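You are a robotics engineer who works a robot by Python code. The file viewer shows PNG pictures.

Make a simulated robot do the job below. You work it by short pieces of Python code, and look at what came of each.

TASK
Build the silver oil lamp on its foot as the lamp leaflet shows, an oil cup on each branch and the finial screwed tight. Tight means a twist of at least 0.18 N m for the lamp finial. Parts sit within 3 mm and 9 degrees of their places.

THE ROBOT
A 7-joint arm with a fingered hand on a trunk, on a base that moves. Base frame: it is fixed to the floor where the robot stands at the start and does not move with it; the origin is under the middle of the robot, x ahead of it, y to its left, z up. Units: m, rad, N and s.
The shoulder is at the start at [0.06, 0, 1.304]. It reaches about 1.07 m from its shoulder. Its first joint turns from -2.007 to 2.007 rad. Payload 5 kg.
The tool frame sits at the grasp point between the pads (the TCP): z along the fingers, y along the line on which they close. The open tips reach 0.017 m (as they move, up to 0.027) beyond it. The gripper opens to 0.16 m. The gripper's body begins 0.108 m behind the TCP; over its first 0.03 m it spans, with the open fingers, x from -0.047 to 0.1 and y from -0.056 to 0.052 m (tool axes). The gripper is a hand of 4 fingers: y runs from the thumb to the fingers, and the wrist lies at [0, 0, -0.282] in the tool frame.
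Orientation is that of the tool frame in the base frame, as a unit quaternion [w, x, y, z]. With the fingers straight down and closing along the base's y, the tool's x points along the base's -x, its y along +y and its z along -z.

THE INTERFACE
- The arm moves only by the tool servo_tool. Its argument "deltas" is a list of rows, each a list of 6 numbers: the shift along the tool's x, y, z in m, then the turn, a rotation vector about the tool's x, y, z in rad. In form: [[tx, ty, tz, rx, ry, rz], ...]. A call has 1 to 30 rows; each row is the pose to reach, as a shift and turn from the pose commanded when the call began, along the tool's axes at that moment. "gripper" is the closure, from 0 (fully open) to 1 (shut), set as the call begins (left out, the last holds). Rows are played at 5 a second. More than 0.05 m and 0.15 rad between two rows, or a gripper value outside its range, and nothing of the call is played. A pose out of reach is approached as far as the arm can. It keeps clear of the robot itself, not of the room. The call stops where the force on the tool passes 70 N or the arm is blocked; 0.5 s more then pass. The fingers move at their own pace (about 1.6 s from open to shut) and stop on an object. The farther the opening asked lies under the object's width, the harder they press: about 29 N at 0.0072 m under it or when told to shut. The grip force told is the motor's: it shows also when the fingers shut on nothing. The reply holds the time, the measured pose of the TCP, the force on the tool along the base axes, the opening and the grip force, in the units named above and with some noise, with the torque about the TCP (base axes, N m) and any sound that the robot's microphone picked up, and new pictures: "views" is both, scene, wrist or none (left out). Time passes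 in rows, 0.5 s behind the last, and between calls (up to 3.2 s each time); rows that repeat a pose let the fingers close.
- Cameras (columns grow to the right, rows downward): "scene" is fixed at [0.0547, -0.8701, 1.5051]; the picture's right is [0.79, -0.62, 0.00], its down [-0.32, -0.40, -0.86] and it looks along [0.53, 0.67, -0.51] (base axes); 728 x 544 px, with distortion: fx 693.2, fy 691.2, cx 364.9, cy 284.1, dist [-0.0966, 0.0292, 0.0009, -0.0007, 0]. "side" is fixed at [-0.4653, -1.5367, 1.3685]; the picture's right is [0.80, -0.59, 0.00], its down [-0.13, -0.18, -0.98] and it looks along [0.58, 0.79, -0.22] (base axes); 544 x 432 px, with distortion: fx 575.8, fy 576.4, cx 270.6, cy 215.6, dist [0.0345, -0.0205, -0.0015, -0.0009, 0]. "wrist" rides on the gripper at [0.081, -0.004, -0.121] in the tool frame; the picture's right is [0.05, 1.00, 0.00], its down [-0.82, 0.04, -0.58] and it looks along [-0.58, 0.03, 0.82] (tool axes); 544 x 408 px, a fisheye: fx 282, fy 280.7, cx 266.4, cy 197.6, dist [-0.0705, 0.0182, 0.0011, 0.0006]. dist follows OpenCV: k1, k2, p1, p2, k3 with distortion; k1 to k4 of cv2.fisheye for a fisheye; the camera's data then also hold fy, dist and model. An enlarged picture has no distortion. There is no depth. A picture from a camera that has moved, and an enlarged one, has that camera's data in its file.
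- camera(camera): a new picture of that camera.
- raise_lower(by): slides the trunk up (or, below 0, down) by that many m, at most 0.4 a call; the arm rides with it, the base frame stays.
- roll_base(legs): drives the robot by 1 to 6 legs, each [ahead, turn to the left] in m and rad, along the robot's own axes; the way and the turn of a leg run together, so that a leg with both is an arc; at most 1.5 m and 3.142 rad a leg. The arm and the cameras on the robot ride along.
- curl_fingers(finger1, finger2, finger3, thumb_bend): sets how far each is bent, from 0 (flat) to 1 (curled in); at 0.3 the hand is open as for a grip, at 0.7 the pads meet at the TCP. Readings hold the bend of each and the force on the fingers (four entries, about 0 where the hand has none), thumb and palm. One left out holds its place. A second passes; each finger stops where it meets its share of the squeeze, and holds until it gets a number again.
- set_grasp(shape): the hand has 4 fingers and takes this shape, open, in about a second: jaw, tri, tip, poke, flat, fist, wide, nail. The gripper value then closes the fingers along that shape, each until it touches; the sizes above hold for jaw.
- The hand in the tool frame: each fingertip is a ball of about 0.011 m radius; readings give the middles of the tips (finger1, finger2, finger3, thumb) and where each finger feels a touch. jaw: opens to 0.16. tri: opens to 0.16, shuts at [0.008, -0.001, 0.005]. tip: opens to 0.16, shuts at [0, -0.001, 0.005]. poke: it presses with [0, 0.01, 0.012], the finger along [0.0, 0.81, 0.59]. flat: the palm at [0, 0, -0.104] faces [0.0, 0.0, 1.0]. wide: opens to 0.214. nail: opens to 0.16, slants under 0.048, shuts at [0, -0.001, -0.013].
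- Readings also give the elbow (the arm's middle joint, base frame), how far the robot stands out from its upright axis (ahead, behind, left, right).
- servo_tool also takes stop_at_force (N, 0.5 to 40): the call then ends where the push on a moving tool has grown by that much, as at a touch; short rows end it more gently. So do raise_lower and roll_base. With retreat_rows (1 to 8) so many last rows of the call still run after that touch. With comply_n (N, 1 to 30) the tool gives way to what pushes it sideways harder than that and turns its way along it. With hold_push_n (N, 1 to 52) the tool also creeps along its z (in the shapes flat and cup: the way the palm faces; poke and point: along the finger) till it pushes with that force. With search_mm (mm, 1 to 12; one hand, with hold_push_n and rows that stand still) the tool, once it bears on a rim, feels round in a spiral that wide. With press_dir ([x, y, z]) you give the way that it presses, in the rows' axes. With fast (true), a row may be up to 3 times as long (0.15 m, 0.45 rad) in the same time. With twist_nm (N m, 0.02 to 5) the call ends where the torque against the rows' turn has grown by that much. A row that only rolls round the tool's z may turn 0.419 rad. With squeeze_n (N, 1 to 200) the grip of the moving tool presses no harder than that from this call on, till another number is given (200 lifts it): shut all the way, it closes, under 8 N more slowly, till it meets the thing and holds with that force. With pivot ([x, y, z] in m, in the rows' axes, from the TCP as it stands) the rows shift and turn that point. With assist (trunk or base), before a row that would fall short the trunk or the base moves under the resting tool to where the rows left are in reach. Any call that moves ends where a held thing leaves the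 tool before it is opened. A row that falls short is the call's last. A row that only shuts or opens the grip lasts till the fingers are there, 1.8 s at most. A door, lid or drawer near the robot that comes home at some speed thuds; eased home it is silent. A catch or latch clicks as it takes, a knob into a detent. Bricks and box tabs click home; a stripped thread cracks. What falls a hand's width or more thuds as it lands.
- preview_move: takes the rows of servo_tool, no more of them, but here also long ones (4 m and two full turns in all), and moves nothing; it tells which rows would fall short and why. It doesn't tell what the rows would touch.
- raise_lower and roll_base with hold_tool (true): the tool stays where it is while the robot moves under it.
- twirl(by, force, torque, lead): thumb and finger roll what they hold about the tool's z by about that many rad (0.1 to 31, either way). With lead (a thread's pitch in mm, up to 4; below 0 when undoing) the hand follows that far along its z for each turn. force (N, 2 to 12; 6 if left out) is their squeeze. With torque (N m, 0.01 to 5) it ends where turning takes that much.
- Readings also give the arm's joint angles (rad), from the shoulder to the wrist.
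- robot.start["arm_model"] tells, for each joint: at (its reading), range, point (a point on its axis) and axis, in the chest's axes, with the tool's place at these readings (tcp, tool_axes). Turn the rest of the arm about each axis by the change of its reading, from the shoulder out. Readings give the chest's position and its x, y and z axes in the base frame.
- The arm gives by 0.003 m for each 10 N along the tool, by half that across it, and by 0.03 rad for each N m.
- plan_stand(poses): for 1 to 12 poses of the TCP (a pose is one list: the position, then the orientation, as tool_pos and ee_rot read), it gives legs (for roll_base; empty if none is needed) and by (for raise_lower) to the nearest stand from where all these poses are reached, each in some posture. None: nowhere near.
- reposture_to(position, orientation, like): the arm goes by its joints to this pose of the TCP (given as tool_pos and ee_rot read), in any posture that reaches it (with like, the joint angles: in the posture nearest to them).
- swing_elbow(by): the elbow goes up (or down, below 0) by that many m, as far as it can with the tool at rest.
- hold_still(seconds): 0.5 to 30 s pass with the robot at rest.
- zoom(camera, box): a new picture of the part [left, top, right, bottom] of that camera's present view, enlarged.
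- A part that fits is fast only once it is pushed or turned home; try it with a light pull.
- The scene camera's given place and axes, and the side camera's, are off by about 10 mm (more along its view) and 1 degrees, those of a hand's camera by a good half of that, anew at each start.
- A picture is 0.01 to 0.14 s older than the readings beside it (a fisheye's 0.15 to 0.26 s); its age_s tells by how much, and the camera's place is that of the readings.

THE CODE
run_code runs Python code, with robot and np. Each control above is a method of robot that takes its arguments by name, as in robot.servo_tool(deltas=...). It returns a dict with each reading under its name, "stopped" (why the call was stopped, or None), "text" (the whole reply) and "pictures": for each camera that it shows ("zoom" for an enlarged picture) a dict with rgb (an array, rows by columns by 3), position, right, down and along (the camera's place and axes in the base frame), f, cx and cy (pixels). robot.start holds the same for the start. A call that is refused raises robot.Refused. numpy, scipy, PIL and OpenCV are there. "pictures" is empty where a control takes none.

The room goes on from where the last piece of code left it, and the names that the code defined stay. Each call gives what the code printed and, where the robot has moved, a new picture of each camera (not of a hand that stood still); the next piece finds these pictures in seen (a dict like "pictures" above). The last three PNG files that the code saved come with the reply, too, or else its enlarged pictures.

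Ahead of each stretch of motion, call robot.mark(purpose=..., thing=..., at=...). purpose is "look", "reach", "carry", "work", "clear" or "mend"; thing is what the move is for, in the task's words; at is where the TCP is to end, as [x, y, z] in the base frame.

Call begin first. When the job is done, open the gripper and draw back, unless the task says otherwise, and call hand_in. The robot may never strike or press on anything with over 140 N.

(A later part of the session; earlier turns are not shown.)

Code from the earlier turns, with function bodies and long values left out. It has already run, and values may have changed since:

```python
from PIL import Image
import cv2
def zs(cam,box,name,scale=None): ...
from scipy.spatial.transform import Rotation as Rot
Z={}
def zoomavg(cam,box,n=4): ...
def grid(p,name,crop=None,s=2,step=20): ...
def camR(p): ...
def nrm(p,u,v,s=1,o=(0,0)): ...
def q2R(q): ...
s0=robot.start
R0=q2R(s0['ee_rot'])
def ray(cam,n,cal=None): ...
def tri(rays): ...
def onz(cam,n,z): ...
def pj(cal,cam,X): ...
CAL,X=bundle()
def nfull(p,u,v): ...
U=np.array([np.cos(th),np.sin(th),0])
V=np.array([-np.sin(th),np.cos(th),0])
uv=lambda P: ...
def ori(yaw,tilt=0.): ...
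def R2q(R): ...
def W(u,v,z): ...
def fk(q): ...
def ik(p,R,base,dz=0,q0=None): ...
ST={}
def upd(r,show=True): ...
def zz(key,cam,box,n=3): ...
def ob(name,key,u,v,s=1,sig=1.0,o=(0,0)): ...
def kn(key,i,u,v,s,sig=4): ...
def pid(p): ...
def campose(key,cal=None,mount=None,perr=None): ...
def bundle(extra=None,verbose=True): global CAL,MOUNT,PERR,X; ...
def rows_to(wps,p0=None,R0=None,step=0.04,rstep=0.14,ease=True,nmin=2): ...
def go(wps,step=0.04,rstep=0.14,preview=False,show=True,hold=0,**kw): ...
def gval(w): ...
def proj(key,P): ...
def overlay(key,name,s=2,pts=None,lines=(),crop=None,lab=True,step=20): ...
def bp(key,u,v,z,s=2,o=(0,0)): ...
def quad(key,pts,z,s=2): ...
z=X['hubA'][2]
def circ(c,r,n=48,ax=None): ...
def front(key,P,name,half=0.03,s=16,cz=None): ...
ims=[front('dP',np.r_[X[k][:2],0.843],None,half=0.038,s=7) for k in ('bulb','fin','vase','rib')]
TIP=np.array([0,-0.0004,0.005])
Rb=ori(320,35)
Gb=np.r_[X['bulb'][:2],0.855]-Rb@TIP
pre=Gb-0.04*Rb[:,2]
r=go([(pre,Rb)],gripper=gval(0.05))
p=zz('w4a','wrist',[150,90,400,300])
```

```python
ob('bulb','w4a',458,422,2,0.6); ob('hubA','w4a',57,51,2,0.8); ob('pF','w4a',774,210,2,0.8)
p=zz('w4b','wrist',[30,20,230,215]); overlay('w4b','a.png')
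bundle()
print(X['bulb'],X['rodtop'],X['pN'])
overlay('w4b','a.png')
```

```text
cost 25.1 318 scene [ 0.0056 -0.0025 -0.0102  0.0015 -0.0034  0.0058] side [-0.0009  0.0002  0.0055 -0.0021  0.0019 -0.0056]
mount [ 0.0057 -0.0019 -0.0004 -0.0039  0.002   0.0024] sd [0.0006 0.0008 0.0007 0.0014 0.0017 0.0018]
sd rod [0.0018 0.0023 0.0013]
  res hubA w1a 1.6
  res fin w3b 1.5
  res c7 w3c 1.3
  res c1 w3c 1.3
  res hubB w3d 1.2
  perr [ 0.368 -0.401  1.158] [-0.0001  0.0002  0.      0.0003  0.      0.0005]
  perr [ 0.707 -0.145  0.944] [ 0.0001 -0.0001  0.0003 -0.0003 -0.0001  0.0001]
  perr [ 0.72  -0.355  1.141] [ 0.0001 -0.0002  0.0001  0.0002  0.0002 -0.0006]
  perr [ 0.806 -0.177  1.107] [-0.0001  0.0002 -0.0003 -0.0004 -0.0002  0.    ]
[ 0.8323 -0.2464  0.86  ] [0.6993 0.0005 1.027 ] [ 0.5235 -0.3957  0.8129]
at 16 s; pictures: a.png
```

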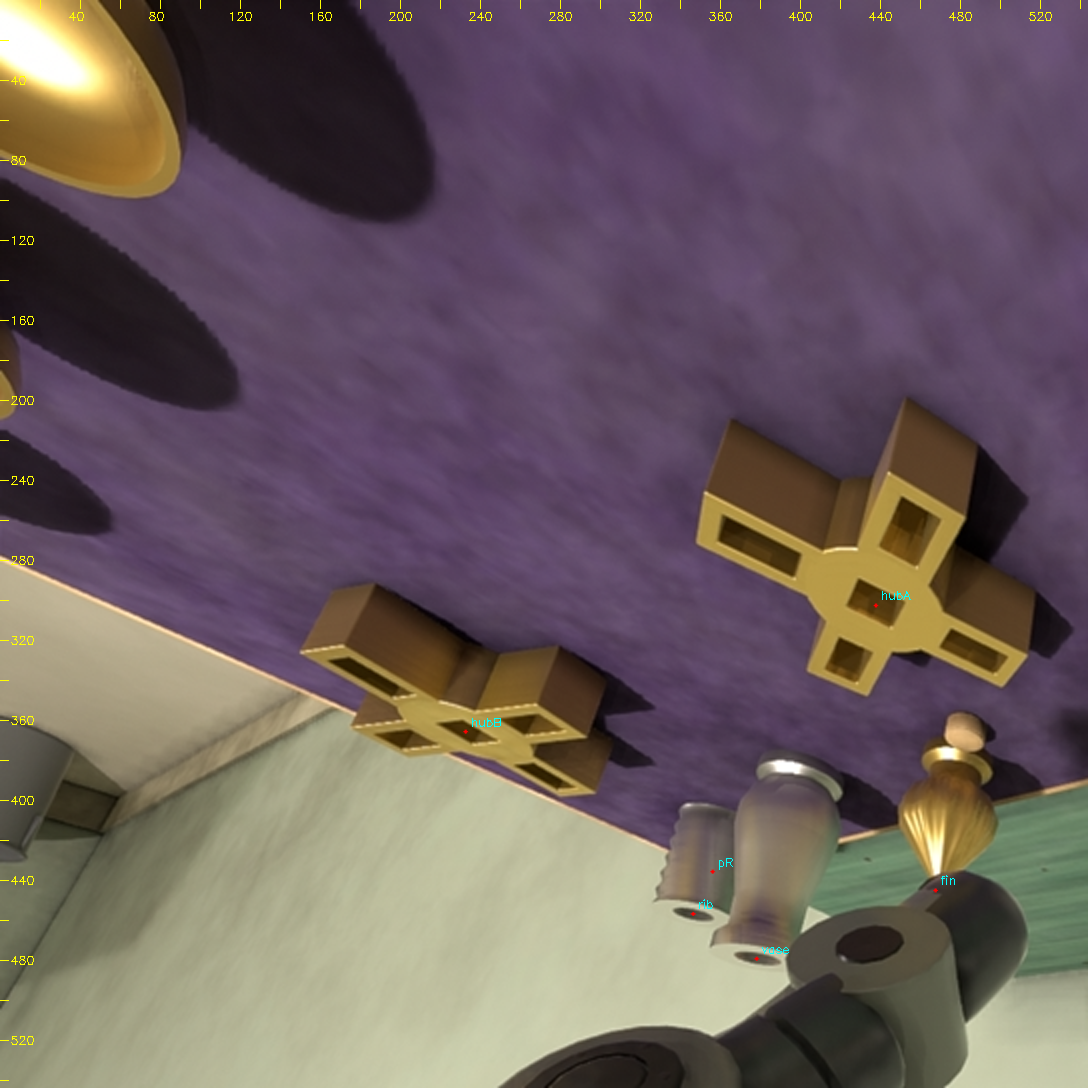

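```python
ms=[(R0,np.array(s0['tool_pos']),s0['pictures']['wrist'])]+[(Z[k]['tR'],Z[k]['tp'],Z[k]) for k in ('w1a','w2','w3a','w4a')]
CO=np.mean([R.T@(np.array(p['position'])-t) for R,t,p in ms],0); CR=Rot.from_matrix([R.T@camR(p) for R,t,p in ms]).mean().as_matrix()
print(CO,[Rot.from_matrix(CR.T@R.T@camR(p)).as_rotvec() for R,t,p in ms])
def sync():
    p=robot.camera(camera='wrist')['pictures']['wrist']; R=camR(p)@CR.T; ST['R']=R; ST['p']=np.array(p['position'])-R@CO
_upd=upd
def upd(r,show=True):
    _upd(r,show); sync(); return r
sync(); print(ST['p'],pre)
Gb=np.r_[X['bulb'][:2],0.8545]-Rb@np.array([0,-0.001,0.005])
r=go([(Gb,Rb)],step=0.015)
def still(n=1,**kw): return upd(robot.servo_tool(deltas=[[0]*6]*n,**kw))
r=still(1,gripper=1.0,squeeze_n=14); print(r['text'])
p=zz('w5','wrist',[190,110,330,250]); overlay('w5','a.png',lines=[circ(X['bulb'],0.012)])
```

```text
[ 0.0809 -0.0044 -0.1207] [array([ 0.0013,  0.0005, -0.0014]), array([-0.0014, -0.0005, -0.0006]), array([-0.0003, -0.0002,  0.0011]), array([ 0.0005, -0.0008,  0.0012]), array([-0.0002,  0.001 , -0.0003])]
[ 0.8133 -0.2288  0.8911] [ 0.8128 -0.2296  0.8919]
t 16.9 p [0.8296, -0.2445, 0.8578] F [-0.5, 0.3, 0.6] M [-0.01, -0.02, 0.0] w 0.0498 gf 0.1 stop None 
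   err [-0.7716  0.4875 -1.1848] rot [ 0.0024 -0.0041 -0.0021] q [1.045, 1.086, 0.211, 1.796, -2.618, 0.504, 0.89]
t 19.0 p [0.8292, -0.2446, 0.8575] F [-0.13, 0.1, 0.27] M [0.0, 0.03, -0.03] w 0.0199 gf 14.2 stop None 
time: 19.0
tool_pos: [0.8292, -0.2446, 0.8575]
ee_rot: [0.284, 0.328, 0.895, -0.101]
contact_force: [-0.1, 0.1, 0.3]
mean force: [-0.13, 0.1, 0.27]
moment: [0.0, 0.03, -0.03]
grip_width: 0.0199
gripper_force: 14.2
shape: tip
bend: [0.16, 0.67, 0.16, 0.65]
finger forces: [0.0, 11.3, 0.1, 0.1, 11.3, 0.1]
fingertips: [[0.0301, 0.1087, -0.0035], [0.0002, 0.0184, 0.0057], [-0.0304, 0.1093, -0.0029], [0.0003, -0.0223, 0.0032]]
touch: [-, [-0.0012, 0.0103, 0.004], -, [-0.0005, -0.0124, 0.004]]
joint angles: [1.047, 1.086, 0.211, 1.796, -2.62, 0.506, 0.89]
elbow: [0.5454, -0.1306, 1.4484]
joints allow a turn about the tool's z of: [3.491, -4.363]
trunk travel left (down, up): [-0.913, 0.077]
robot x, y, heading: [0.1939, 0.0425, 0.444]
stands out: [0.58, 0.302, 0.345, 0.562]
chest position: [0.1921, 0.0429, 1.3043]
chest axes: [[0.9043, 0.4269, -0.0001], [-0.4269, 0.9043, 0.0002], [0.0002, -0.0002, 1.0]]
at 19 s; pictures: scene, wrist, side, a.png
```

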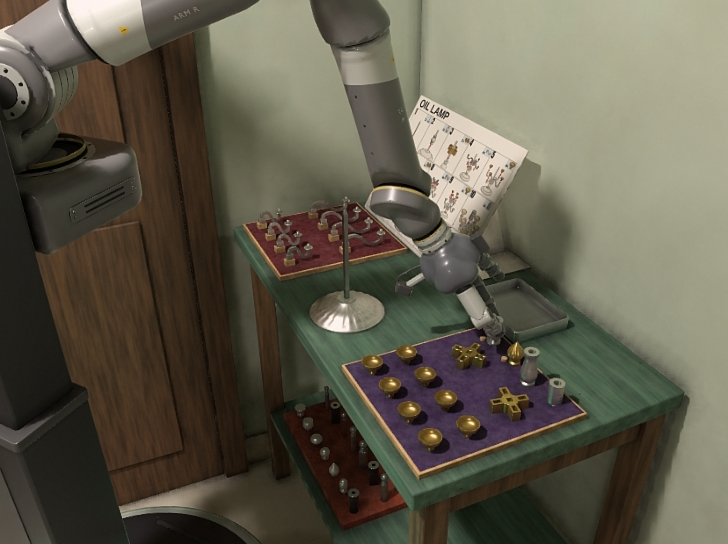

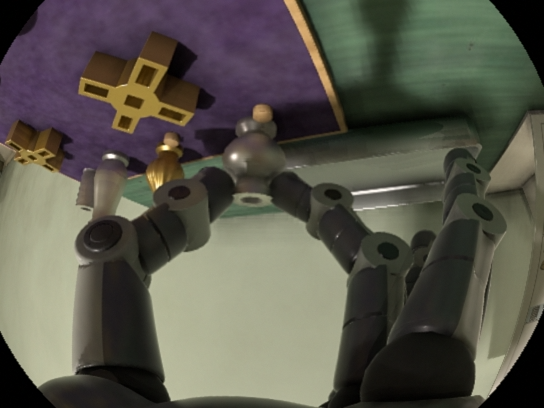

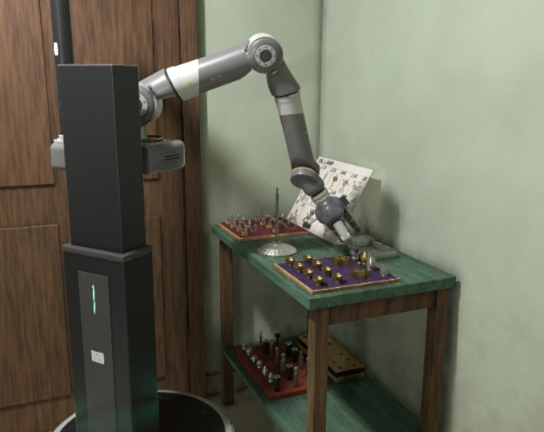

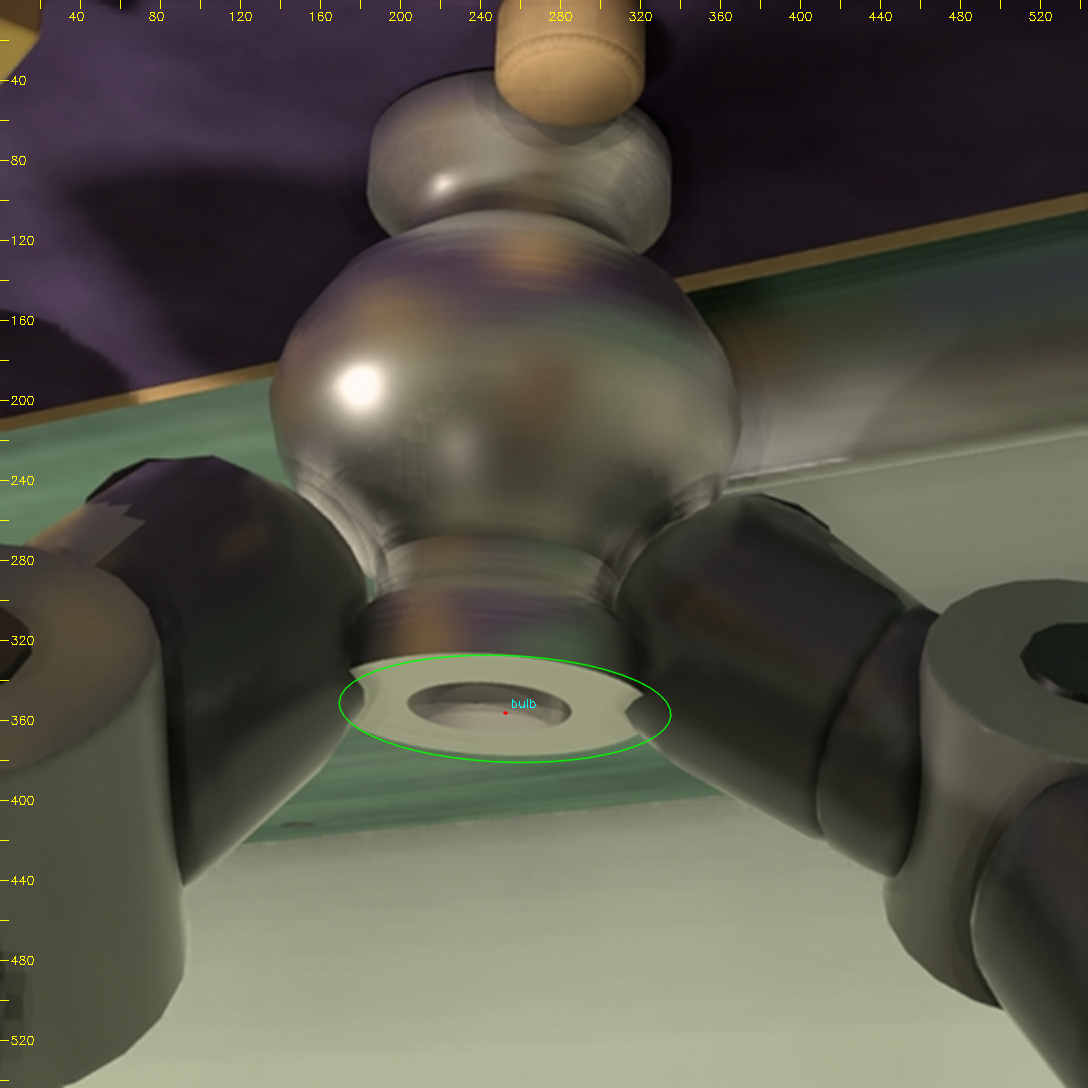

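```python
top=bp('w5',490,706,0.860); print(top,X['bulb'])
bot=np.r_[X['bulb'][:2]*0.5+top[:2]*0.5,0.8138]
HB=ST['R'].T@(bot-ST['p']); Rh=ST['R'].copy(); print(HB)
rod=X['rodtop'].copy()
tgt=rod+[0,0,0.008]-Rh@HB
robot.mark(purpose='carry',thing='bulb sleeve onto the rod',at=[float(a) for a in tgt-[0,0,0.2]])
p0=ST['p'].copy()
wps=[(p0+[0,0,0.04],Rh),(p0*0.75+tgt*0.25+[0,0,0.11],Rh),(np.r_[(p0*0.4+tgt*0.6)[:2],tgt[2]+0.012],Rh),(tgt+[0,0,0.01],Rh),(tgt,Rh)]
go(wps,preview=True)
r=go(wps,step=0.035)
print(r['fingertips'])
p=zz('w6','wrist',[185,40,345,230]); b=ST['p']+ST['R']@HB
overlay('w6','a.png',lines=[circ(b,0.012),circ(b+[0,0,0.0462],0.012)])
def zat(key,cam,P,half=0.04,n=4):
    """zoom on a 3D point"""
    f=robot.start['pictures'][cam] if cam!='wrist' else robot.camera(camera='wrist')['pictures']['wrist']
    f=dict(f); f['cam']=cam; C,R=campose(f); x=(np.asarray(P)-C)@R; K=np.array([[f['f'],0,f['cx']],[0,f['fy'],f['cy']],[0,0,1]])
    if cam=='wrist': q=cv2.fisheye.distortPoints(np.array([[x[:2]/x[2]]]),K,np.array(f['dist'],float))[0,0]
    else: q=cv2.projectPoints(x[None],np.zeros(3),np.zeros(3),K,np.array(f['dist'],float))[0][0,0]
    h=max(half/np.linalg.norm(x)*f['f'],{'scene':44,'side':36,'wrist':40}[cam]); H,Wd=f['rgb'].shape[:2]
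    return zz(key,cam,[int(max(0,q[0]-h)),int(max(0,q[1]-h)),int(min(Wd,q[0]+h)),int(min(H,q[1]+h))],n)
def trio(tag,P,name='b.png',half=0.035,s=7,cams=('wrist','scene','side')):
    ims=[]
    for c in cams:
        zat(c[:2]+tag,c,P,half*1.15); ims.append(front(c[:2]+tag,np.asarray(P,float),None,half=half,s=s))
    Image.fromarray(np.hstack(ims)).save(name)
trio('6',rod+[0,0,0.012])
```

```text
[ 0.8305 -0.2463  0.86  ] [ 0.8323 -0.2464  0.86  ]
[ 0.0222 -0.0013  0.0374]
13 every row is in reach
fingertips at the last pose, as now bent (base frame): [[0.748, 0.104, 1.064], [0.712, 0.015, 1.074], [0.785, 0.073, 1.099], [0.685, -0.014, 1.076]]
t 22.5 p [0.6981, 0.0042, 1.0789] F [0.0, 0.3, -1.1] M [-0.01, 0.02, 0.05] w 0.0199 gf 13.6 stop None 
   err [-0.4333  1.3189  1.3221] rot [-0.0015 -0.0005  0.0007] q [0.534, 0.304, 0.229, 2.478, -1.894, 0.583, 0.742]
[[0.0305, 0.0946, 0.0046], [0.0002, 0.0184, 0.0057], [-0.0303, 0.093, 0.0049], [0.0003, -0.0223, 0.0032]]
at 22 s; pictures: scene, wrist, side, a.png, b.png
```

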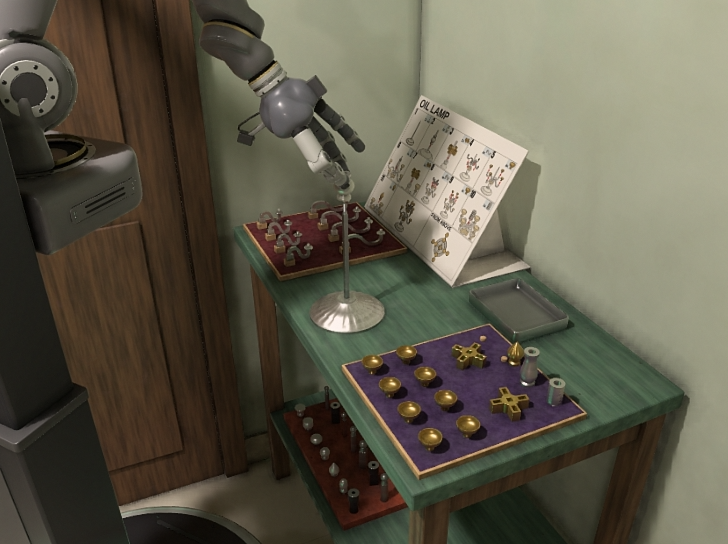

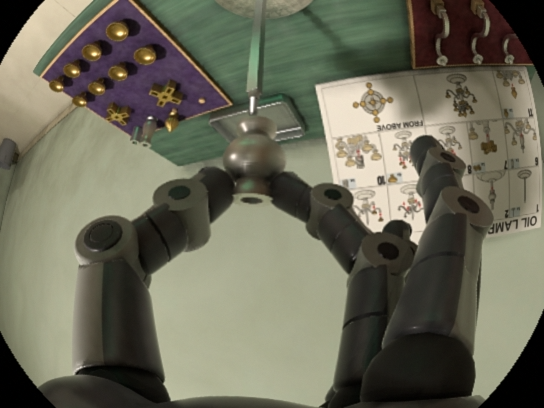

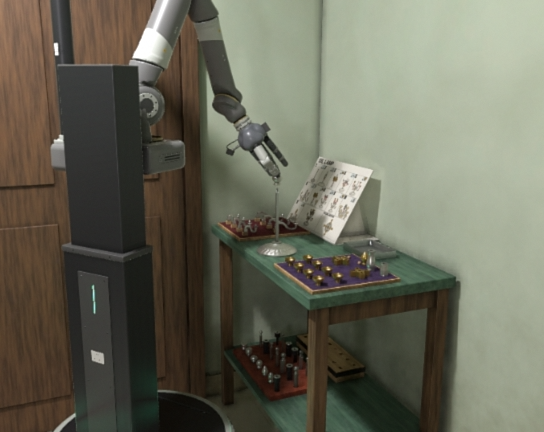

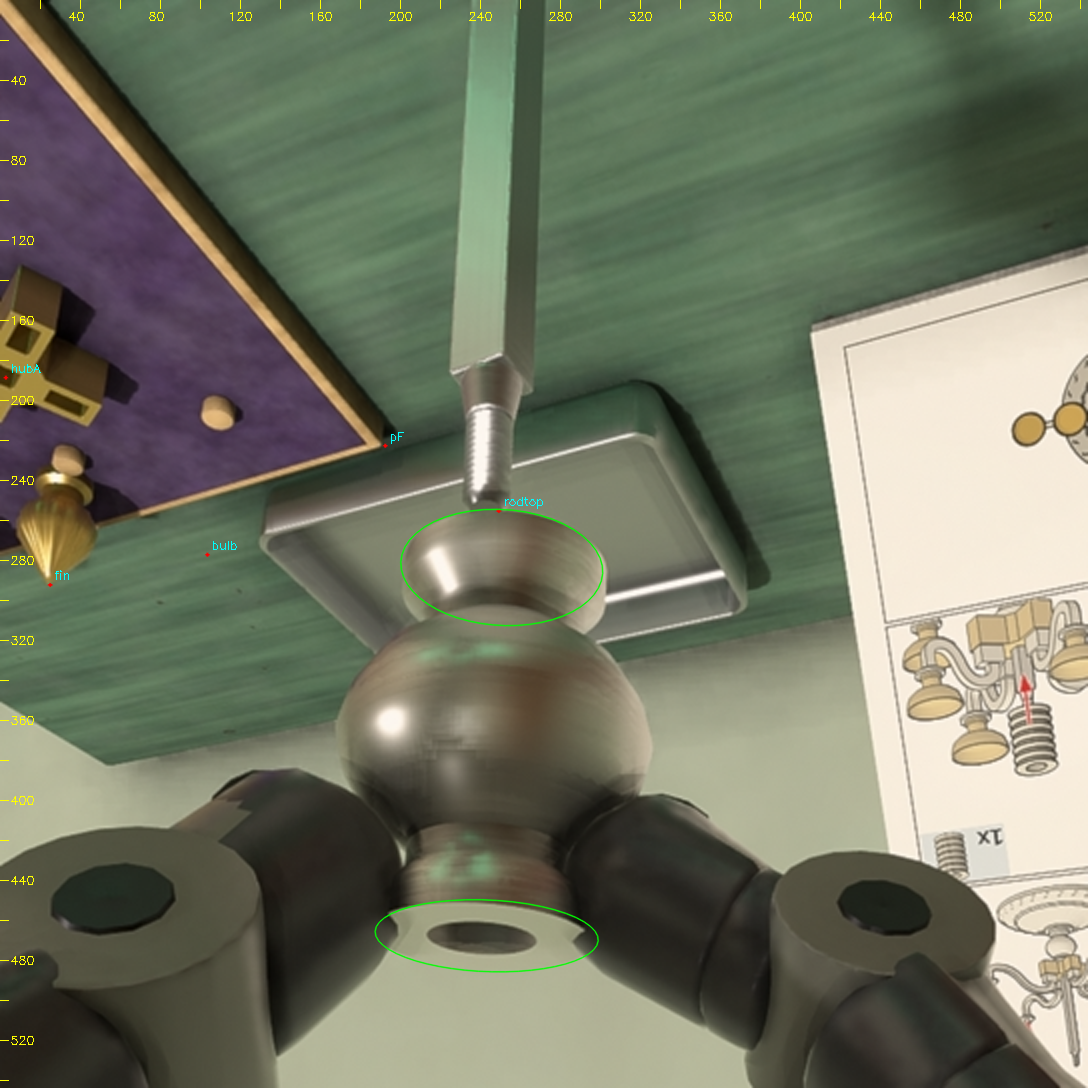

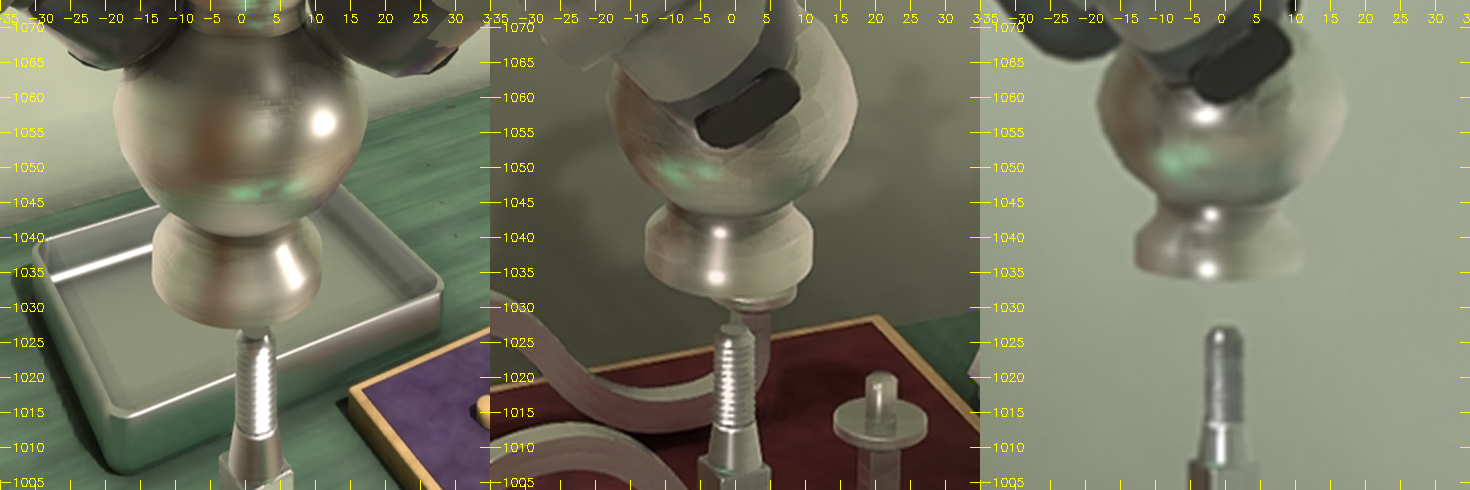

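```python
ob('rodtop','w6',486,507,2,1); ob('pF','w6',386,446,2,1); ob('fin','w6',51,586,2,1.5)
bundle(verbose=False); rod=X['rodtop'].copy(); print(rod,X['rodbase'])
def evec(key,P):
    C,R=campose(key); d=P-C; d[2]=0; d/=np.linalg.norm(d); return np.cross(d,[0,0,1])
ew=evec('wr6',rod); es=evec('sc6',rod); print(ew,es)
def solve2(a,b,ew=ew,es=es): return np.r_[np.linalg.solve(np.array([ew[:2],es[:2]]),[a,b]),0]
off=solve2(-0.0027,-0.0007); lean=solve2(0.022,0.022)+[0,0,1]; lean/=np.linalg.norm(lean)
b=rod+off; b[2]=1.0365
HB=ST['R'].T@(b-ST['p']); HA=ST['R'].T@lean; print(HB,HA)
def upright(R,a,frac=1.0):
    w=R@a; ax=np.cross(w,[0,0,1]); return Rot.from_rotvec(ax*frac).as_matrix()@R
Rh=upright(ST['R'],HA)
def at(z,R=None,H=None,xy=None):
    R=Rh if R is None else R; H=HB if H is None else H; xy=rod[:2] if xy is None else xy
    return (np.r_[xy,z]-R@H,R)
r=go([at(1.031),at(1.012)],step=0.007,stop_at_force=4)
print(r['fingertips'],(ST['p']+ST['R']@HB-rod)*1000)
trio('7',rod+[0,0,-0.008])
```

```text
cost 26.1 330 scene [ 0.0057 -0.0032 -0.0101  0.0006 -0.0036  0.005 ] side [-0.0004 -0.0004  0.0052 -0.0025  0.0016 -0.006 ]
mount [ 0.0059 -0.0017 -0.0003 -0.0032  0.0017  0.002 ] sd [0.0006 0.0007 0.0007 0.0012 0.0016 0.0017]
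sd rod [0.0007 0.0007 0.0008]
  res hubA w1a 1.6
  res fin w3b 1.5
  res c1 w3c 1.4
  res c7 w3c 1.4
  res c8 w3c 1.2
[ 0.6983 -0.0005  1.0269] [ 0.6983 -0.0005  0.8361]
[-0.6675 -0.7446  0.    ] [ 0.8068 -0.5908  0.    ]
[ 0.0221 -0.0007  0.0373] [-0.5949 -0.0188 -0.8036]
t 24.2 p [0.6956, 0.0027, 1.0546] F [0.0, -0.5, -1.3] M [-0.01, 0.0, -0.02] w 0.0199 gf 13.8 stop None 
   err [ 0.3094 -1.15    0.0754] rot [-0.0061  0.0008 -0.0006] q [0.511, 0.393, 0.223, 2.478, -2.047, 0.668, 0.862]
[[0.0305, 0.0946, 0.0046], [0.0002, 0.0184, 0.0057], [-0.0303, 0.093, 0.0049], [0.0003, -0.0223, 0.0032]] [  0.2726  -1.4155 -14.7958]
at 24 s; pictures: scene, wrist, side, b.png
```

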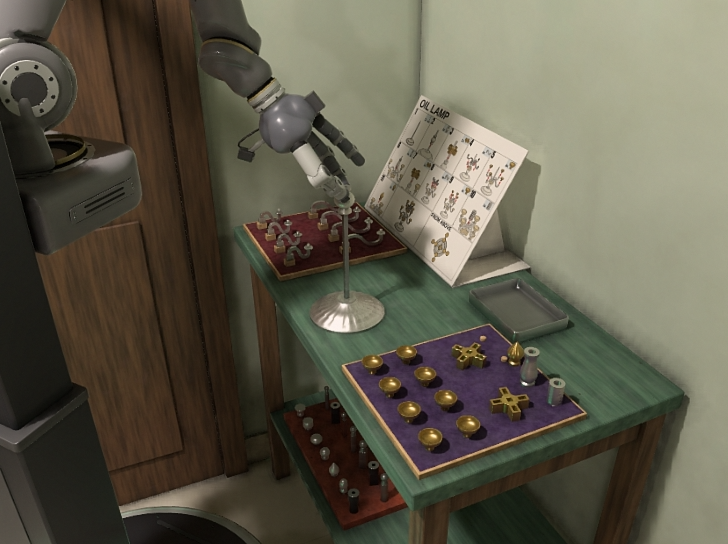

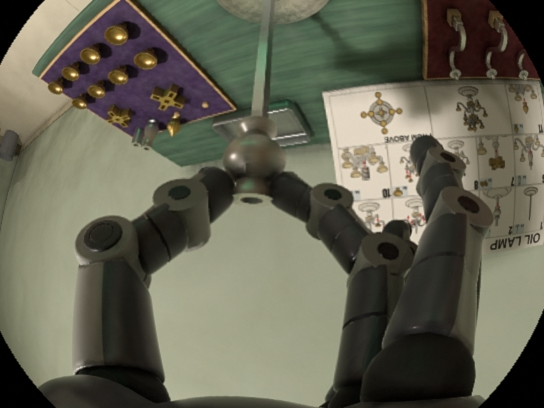

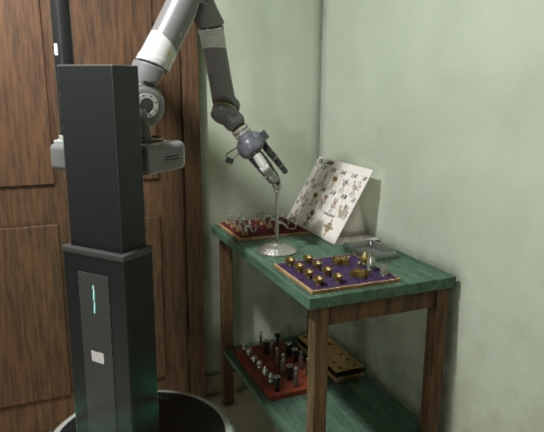

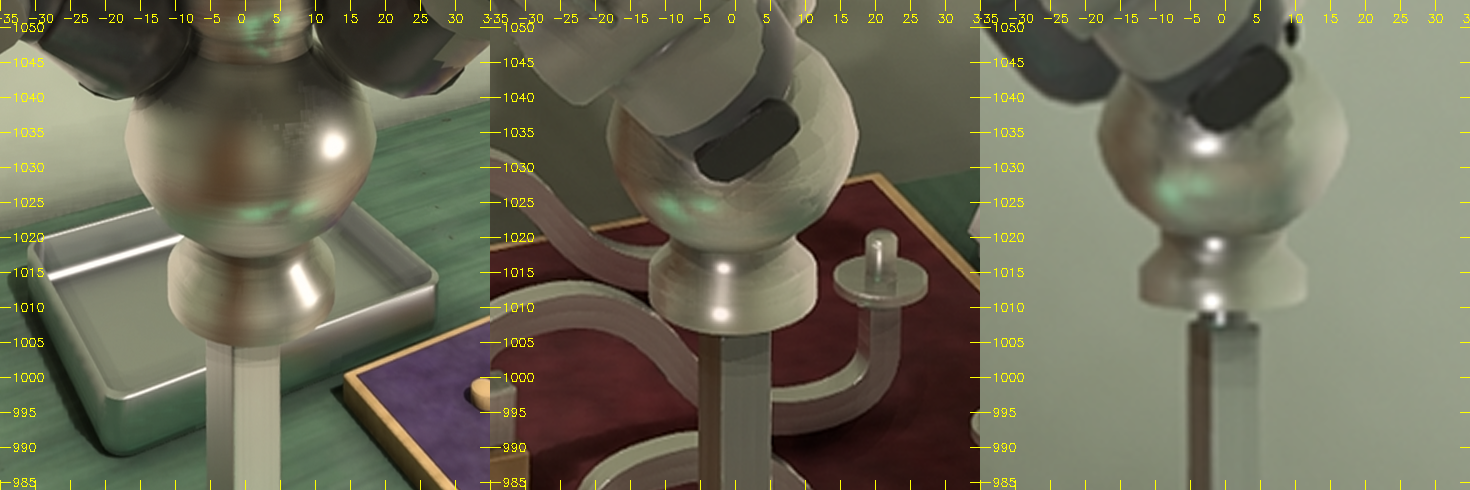

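```python
def rel(ds,show=True,**kw):
    """rows of base-frame shifts from the present commanded pose"""
    rows=[[float(a) for a in ST['R'].T@np.asarray(d,float)]+[0,0,0] for d in ds]; p0=ST['p'].copy()
    r=upd(robot.servo_tool(deltas=rows,**kw),show)
    if show: print('   moved',(ST['p']-p0)*1000)
    return r
c=solve2(-0.0010,0.0002)
r=rel([c+[0,0,-0.001],c+[0,0,-0.003],c+[0,0,-0.006],c+[0,0,-0.010],c+[0,0,-0.015],c+[0,0,-0.02]],stop_at_force=4)
print((ST['p']+ST['R']@HB-rod)*1000)
trio('8',rod+[0,0,-0.02])
```

```text
t 25.8 p [0.6957, 0.0025, 1.0353] F [0.0, 0.8, -1.3] M [0.01, 0.02, 0.01] w 0.0199 gf 13.7 stop None 
   moved [  0.7729   0.9833 -18.8945]
[  1.0621  -0.2688 -33.7054]
at 26 s; pictures: scene, wrist, side, b.png
```

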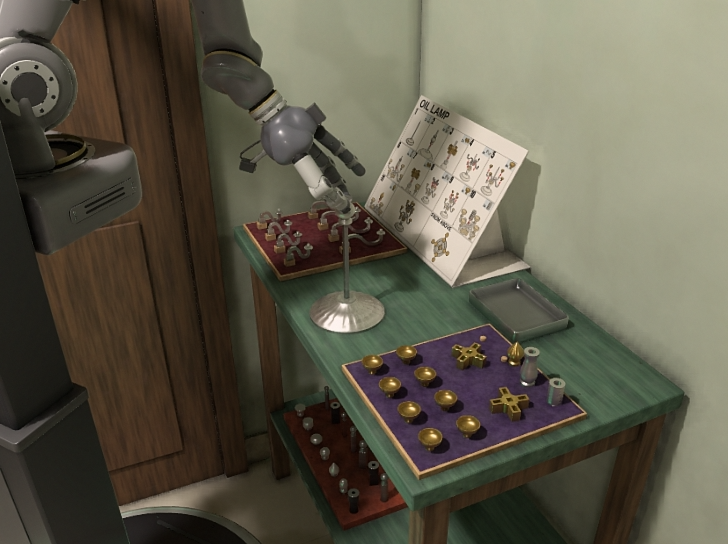

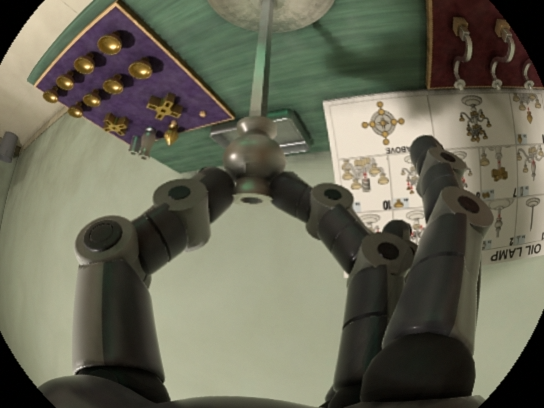

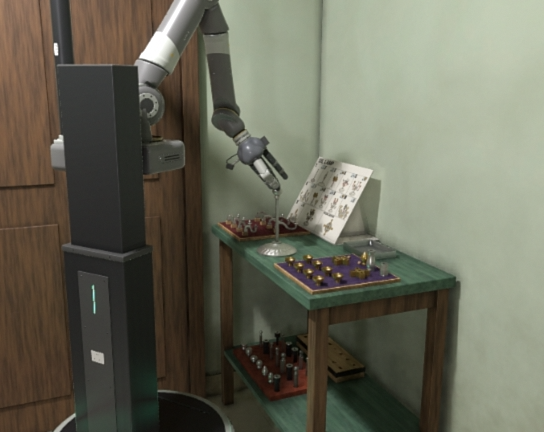

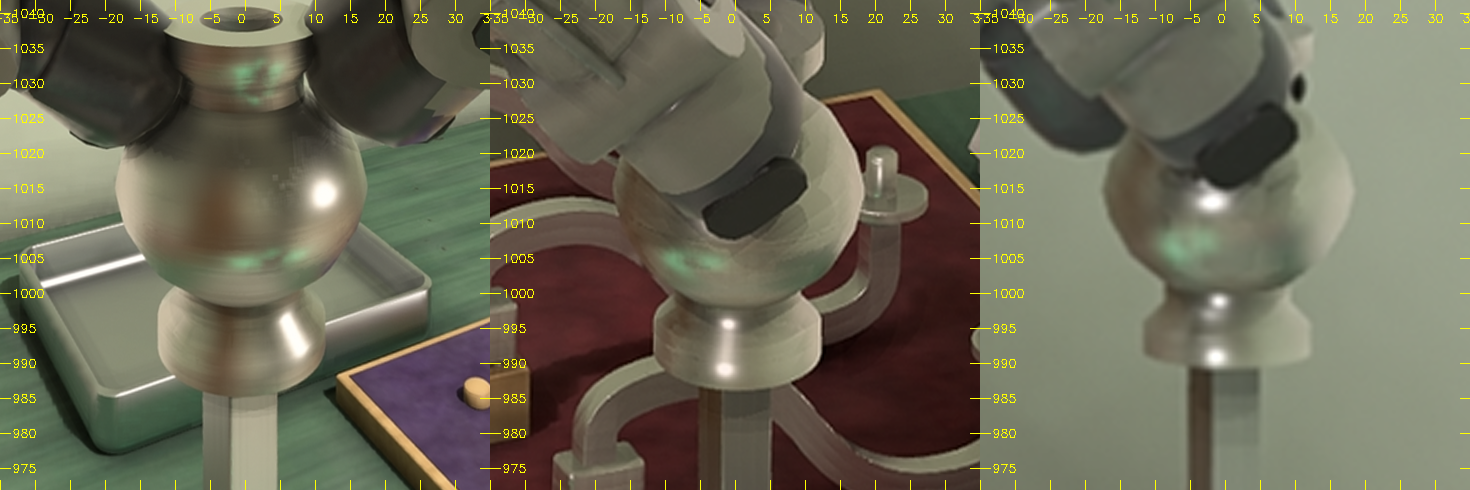

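```python
c=solve2(0.0,-0.0004)
dz=0.8361-0.002-(ST['p']+ST['R']@HB)[2]; print(dz)
n=12
r=rel([c+[0,0,dz*(i+1)/n] for i in range(n)],stop_at_force=4)
print((ST['p']+ST['R']@HB-X['rodbase'])*1000, r['fingertips'])
trio('9',X['rodbase']+[0,0,0.02])
```

```text
-0.15908942095623624
t 32.9 p [0.6971, 0.0043, 0.8785] F [-0.3, -0.5, -0.9] M [0.01, -0.01, -0.01] w 0.02 gf 14.1 stop stopped in row 12: the force on the tool changed by as much as was asked; the commanded pose now lies on the row's line, as far along as the tool got 
   moved [  -0.5176   -0.306  -156.7081]
[ 0.5807 -0.6137  0.391 ] [[0.0305, 0.0946, 0.0046], [0.0002, 0.0184, 0.0057], [-0.0303, 0.093, 0.0049], [0.0003, -0.0223, 0.0032]]
at 33 s; pictures: scene, wrist, side, b.png
```

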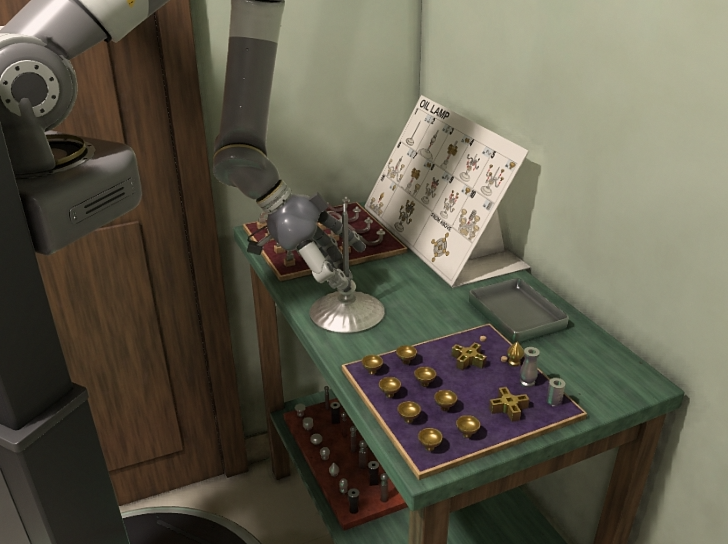

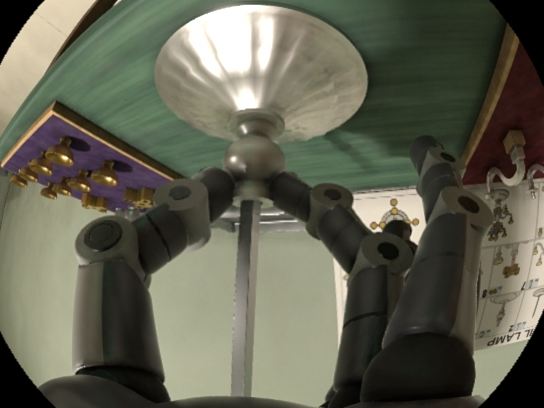

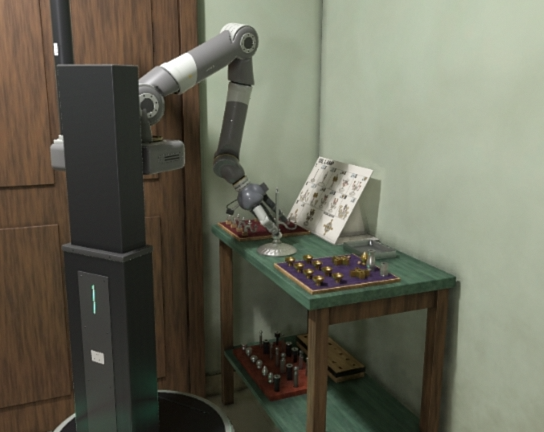

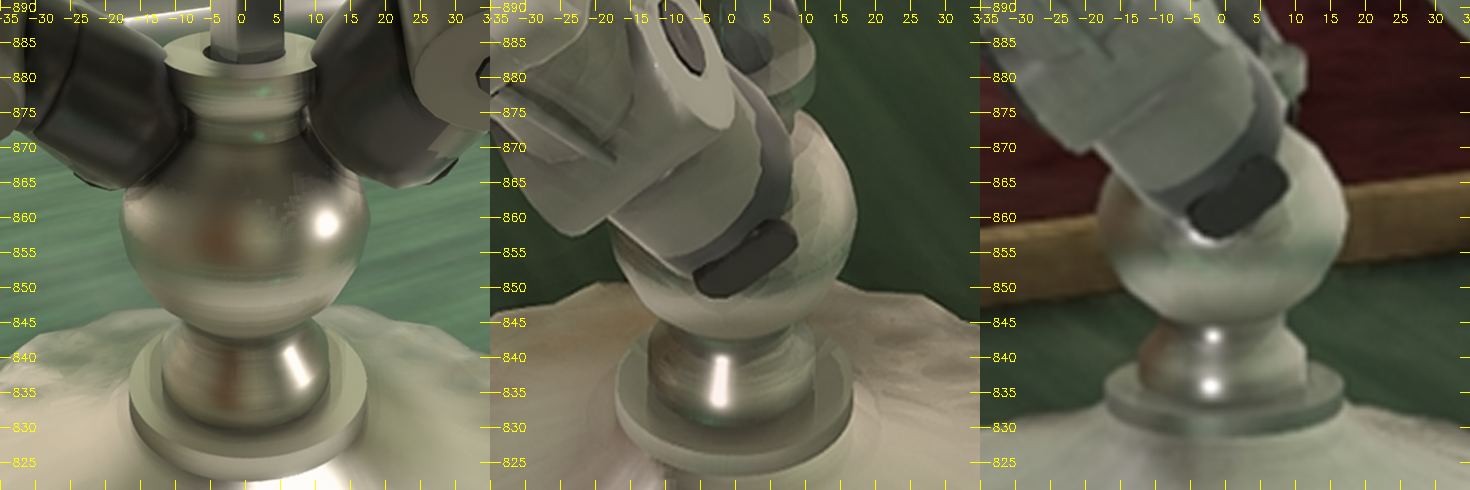

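```python
import matplotlib; matplotlib.use('Agg'); import matplotlib.pyplot as plt
def profile(key,P,z0,z1,half=0.008):
    p=Z[key]; e=evec(key,P); g=np.linspace(-half,half,321); zs_=np.linspace(z0,z1,40)
    G=np.r_[P[:2],0]+g[None,:,None]*e+zs_[:,None,None]*np.array([0,0,1.]); q,_=proj(p,G)
    return g*1000,cv2.remap(p['rgb'].astype(np.float32),q[...,0].astype(np.float32),q[...,1].astype(np.float32),cv2.INTER_CUBIC).mean(0),np.degrees(np.arctan2(e[1],e[0]))+90
zat('wr9b','wrist',np.r_[rod[:2],0.925],0.02)
fig,ax=plt.subplots(5,1,figsize=(11,11))
for a,(k,z0,z1) in zip(ax,[('wr9b',0.915,0.935),('wr7',0.988,1.0),('w6',0.99,1.002),('sc7',0.988,1.003),('si7',0.988,1.003)]):
    g,pr,az=profile(k,rod,z0,z1); a.plot(g,pr); a.plot(g[1:]-0.025,np.abs(np.diff(pr,axis=0)).sum(1)*3,'k'); a.set_title('%s %.1f'%(k,az)); a.set_xticks(range(-8,9)); a.grid()
    d=np.abs(np.diff(pr,axis=0)).sum(1); from scipy.signal import find_peaks; pk,_=find_peaks(d,height=d.max()*0.15,distance=10); print(k,az,g[pk]+0.025)
plt.tight_layout(); plt.savefig('a.png')
```

```text
Traceback (most recent call last):
  File "code29", line 2, in <module>
    import matplotlib; matplotlib.use('Agg'); import matplotlib.pyplot as plt
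    ^^^^^^^^^^^^^^^^^
ModuleNotFoundError: No module named 'matplotlib'
at 33 s; pictures: none, as the robot has not moved
```

```python
from scipy.signal import find_peaks
def profile(key,P,z0,z1,half=0.008):
    p=Z[key]; e=evec(key,P); g=np.linspace(-half,half,321); zs_=np.linspace(z0,z1,40)
    G=np.r_[P[:2],0]+g[None,:,None]*e+zs_[:,None,None]*np.array([0,0,1.]); q,_=proj(p,G)
    im=cv2.remap(p['rgb'].astype(np.float32),q[...,0].astype(np.float32),q[...,1].astype(np.float32),cv2.INTER_CUBIC)
    return g*1000,im.mean(0),np.degrees(np.arctan2(e[1],e[0]))+90,im
zat('wr9b','wrist',np.r_[rod[:2],0.925],0.02)
ims=[]
for (k,z0,z1) in [('wr9b',0.915,0.935),('wr7',0.988,1.0),('w6',0.99,1.002),('sc7',0.988,1.003),('si7',0.988,1.003)]:
    g,pr,az,im=profile(k,rod,z0,z1); ims.append(im)
    d=np.abs(np.diff(cv2.GaussianBlur(pr,(1,0),1.5,sigmaY=1.5) if False else pr,axis=0)).sum(1); d=np.convolve(d,np.ones(5)/5,'same'); pk,_=find_peaks(d,height=d.max()*0.15,distance=10); print(k,round(az,1),g[pk]+0.025,d[pk].round(1))
Image.fromarray(cv2.resize(np.vstack(ims).clip(0,255).astype(np.uint8),None,fx=3,fy=3)).save('a.png')
```

```text
wr9b -41.6 [-5.025 -1.375 -0.775  5.425] [ 9.7 35.4 27.5 51. ]
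wr7 -41.5 [-5.525 -1.525  5.025] [22.3 19.7 35.7]
w6 -41.9 [-5.125 -1.175  5.475] [10.9 26.9 23.5]
sc7 53.8 [-5.275 -2.025 -1.475  5.225] [ 7.8 14.7  4.3 22.4]
si7 52.8 [-5.275 -1.925 -0.925  4.875] [11.9 11.5  2.8  2.9]
at 33 s; pictures: a.png
```

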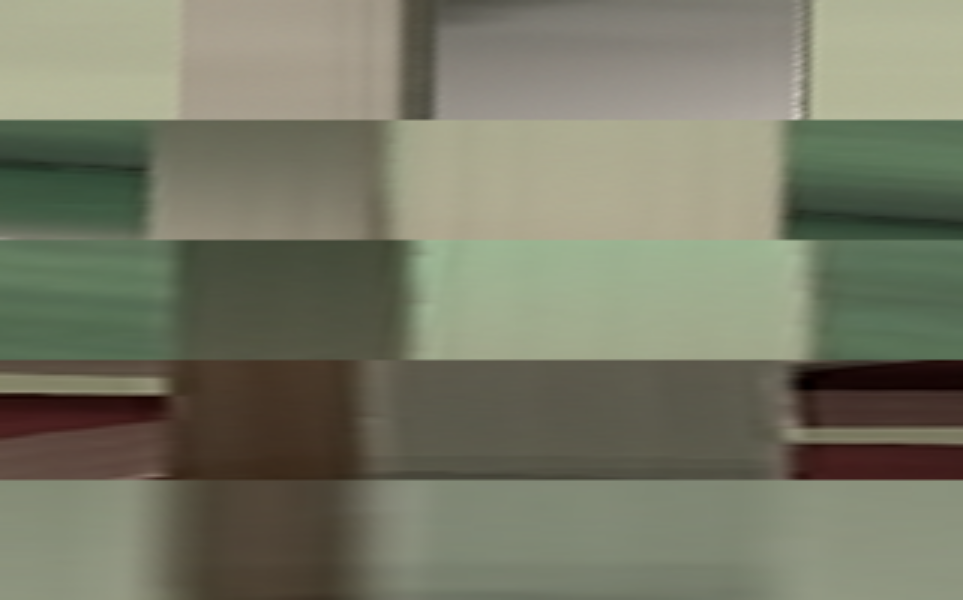

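```python
RY=-9.3
def seg(a,b,r,n=None):
    a=np.array(a,float);b=np.array(b,float); n=n or int(np.linalg.norm(b-a)/0.005)+2
    return np.c_[np.linspace(a,b,n),np.full(n,r)]
def handm(w,idle=0.0):
    y=w/2+0.011; k=idle/0.3; it=np.array([0.125,-0.015])*(1-k)+np.array([0.092,0.006])*k
    S=[seg((0,y,0.005),(0,y+0.022,-0.012),0.0115),seg((0,y+0.022,-0.012),(0,0.05+w*0.2,-0.055),0.016),seg((0,0.05+w*0.2,-0.055),(0,0.03,-0.104),0.016),
       seg((0,-y,0.004),(0,-y-0.02,-0.014),0.0125),seg((0,-y-0.02,-0.014),(0,-0.055-w*0.2,-0.05),0.018),seg((0,-0.055-w*0.2,-0.05),(0,-0.035,-0.104),0.02),
       seg((0,0,-0.15),(0,0,-0.3),0.05),seg((0.08,-0.004,-0.122),(0.095,-0.004,-0.14),0.018),seg((0.04,-0.004,-0.135),(0.08,-0.004,-0.13),0.008)]
    for x in (-0.03,0.03):
        S+= [seg((x,it[0],it[1]),(x,it[0]*0.7+0.012,-0.045),0.013),seg((x,it[0]*0.7+0.012,-0.045),(x,0.03,-0.104),0.015),seg((x*0.75,-0.03,-0.129),(x*0.75,0.03,-0.129),0.025)]
    S.append(seg((0,-0.03,-0.129),(0,0.03,-0.129),0.025))
    return np.vstack(S)
OBST={'rod':seg(X['rodbase'],rod-[0,0,0.003],0.0055)}
for k in ['c%d'%i for i in range(1,9)]: OBST[k]=np.c_[circ(X[k]-[0,0,0.002],0.015,12),np.full(13,0.002)]
OBST['vase']=seg(np.r_[X['vase'][:2],0.82],X['vase']-[0,0,0.008],0.014); OBST['rib']=seg(np.r_[X['rib'][:2],0.82],X['rib']-[0,0,0.008],0.014); OBST['fin']=seg(np.r_[X['fin'][:2],0.835],X['fin']-[0,0,0.014],0.0135)
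def check(wps,w,idle=0.0,held=None,skip=(),p0=None,R0=None):
    p0=ST['p'] if p0 is None else p0; R0=ST['R'] if R0 is None else R0
    rows=rows_to(wps,p0,R0,step=0.006,rstep=0.04,ease=False); H=handm(w,idle)
    if held is not None: H=np.vstack([H,held])
    out={}
    for i,row in enumerate(rows):
        p=p0+R0@np.array(row[:3]);R=R0@Rot.from_rotvec(row[3:]).as_matrix(); P=p+H[:,:3]@R.T
        ds={k:(np.linalg.norm(P[:,None]-O[None,:,:3],axis=2)-H[:,3:]-O[None,:,3]).min(1) for k,O in OBST.items() if k not in skip}
        ds['top']=P[:,2]-H[:,3]-0.814; ds['wall']=0.645-P@V-H[:,3]
        ds['card']=np.where(P@V>0.13,((0.90+(P[:,2]-0.803)*0.57)-P@U)*0.868-H[:,3],1)
        for k,d in ds.items():
            j=d.argmin()
            if k not in out or d[j]<out[k][0]: out[k]=(d[j],i/len(rows),H[j,:3])
    print('; '.join('%s %.0fmm @%.2f %s'%(k,v[0]*1000,v[1],v[2].round(3)) for k,v in sorted(out.items(),key=lambda a:a[1][0])[:4]))
Rg=ori(329.4,28); Gh=np.r_[X['hubA'][:2],0.8265]-Rg@np.array([0,-0.0015,0.005])
p0=ST['p'].copy(); Rc=ST['R'].copy(); back=np.array([np.cos(np.radians(140)),np.sin(np.radians(140)),0])
w1=[(p0+back*0.025+[0,0,0.035],Rc)]
wps=w1+[(np.array([0.655,0.01,1.02]),Rc),(np.array([0.665,-0.06,1.07]),ori(322,33)),(np.array([0.70,-0.16,1.04]),ori(325,31)),(Gh+[-0.012,0.007,0.09],Rg),(Gh+[-0.004,0.002,0.03],Rg)]
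check(wps,0.044,0.3); go(wps,preview=True)
```

```text
rod 4mm @0.47 [0.03  0.092 0.006]; top 15mm @0.99 [0.03  0.092 0.006]; c4 49mm @0.99 [ 0.    -0.053 -0.014]; fin 55mm @0.99 [ 0.    -0.033  0.004]
17 every row is in reach
fingertips at the last pose, as now bent (base frame): [[0.781, -0.159, 0.841], [0.765, -0.238, 0.854], [0.826, -0.186, 0.869], [0.744, -0.271, 0.857]]
at 33 s; pictures: scene, wrist, side
```

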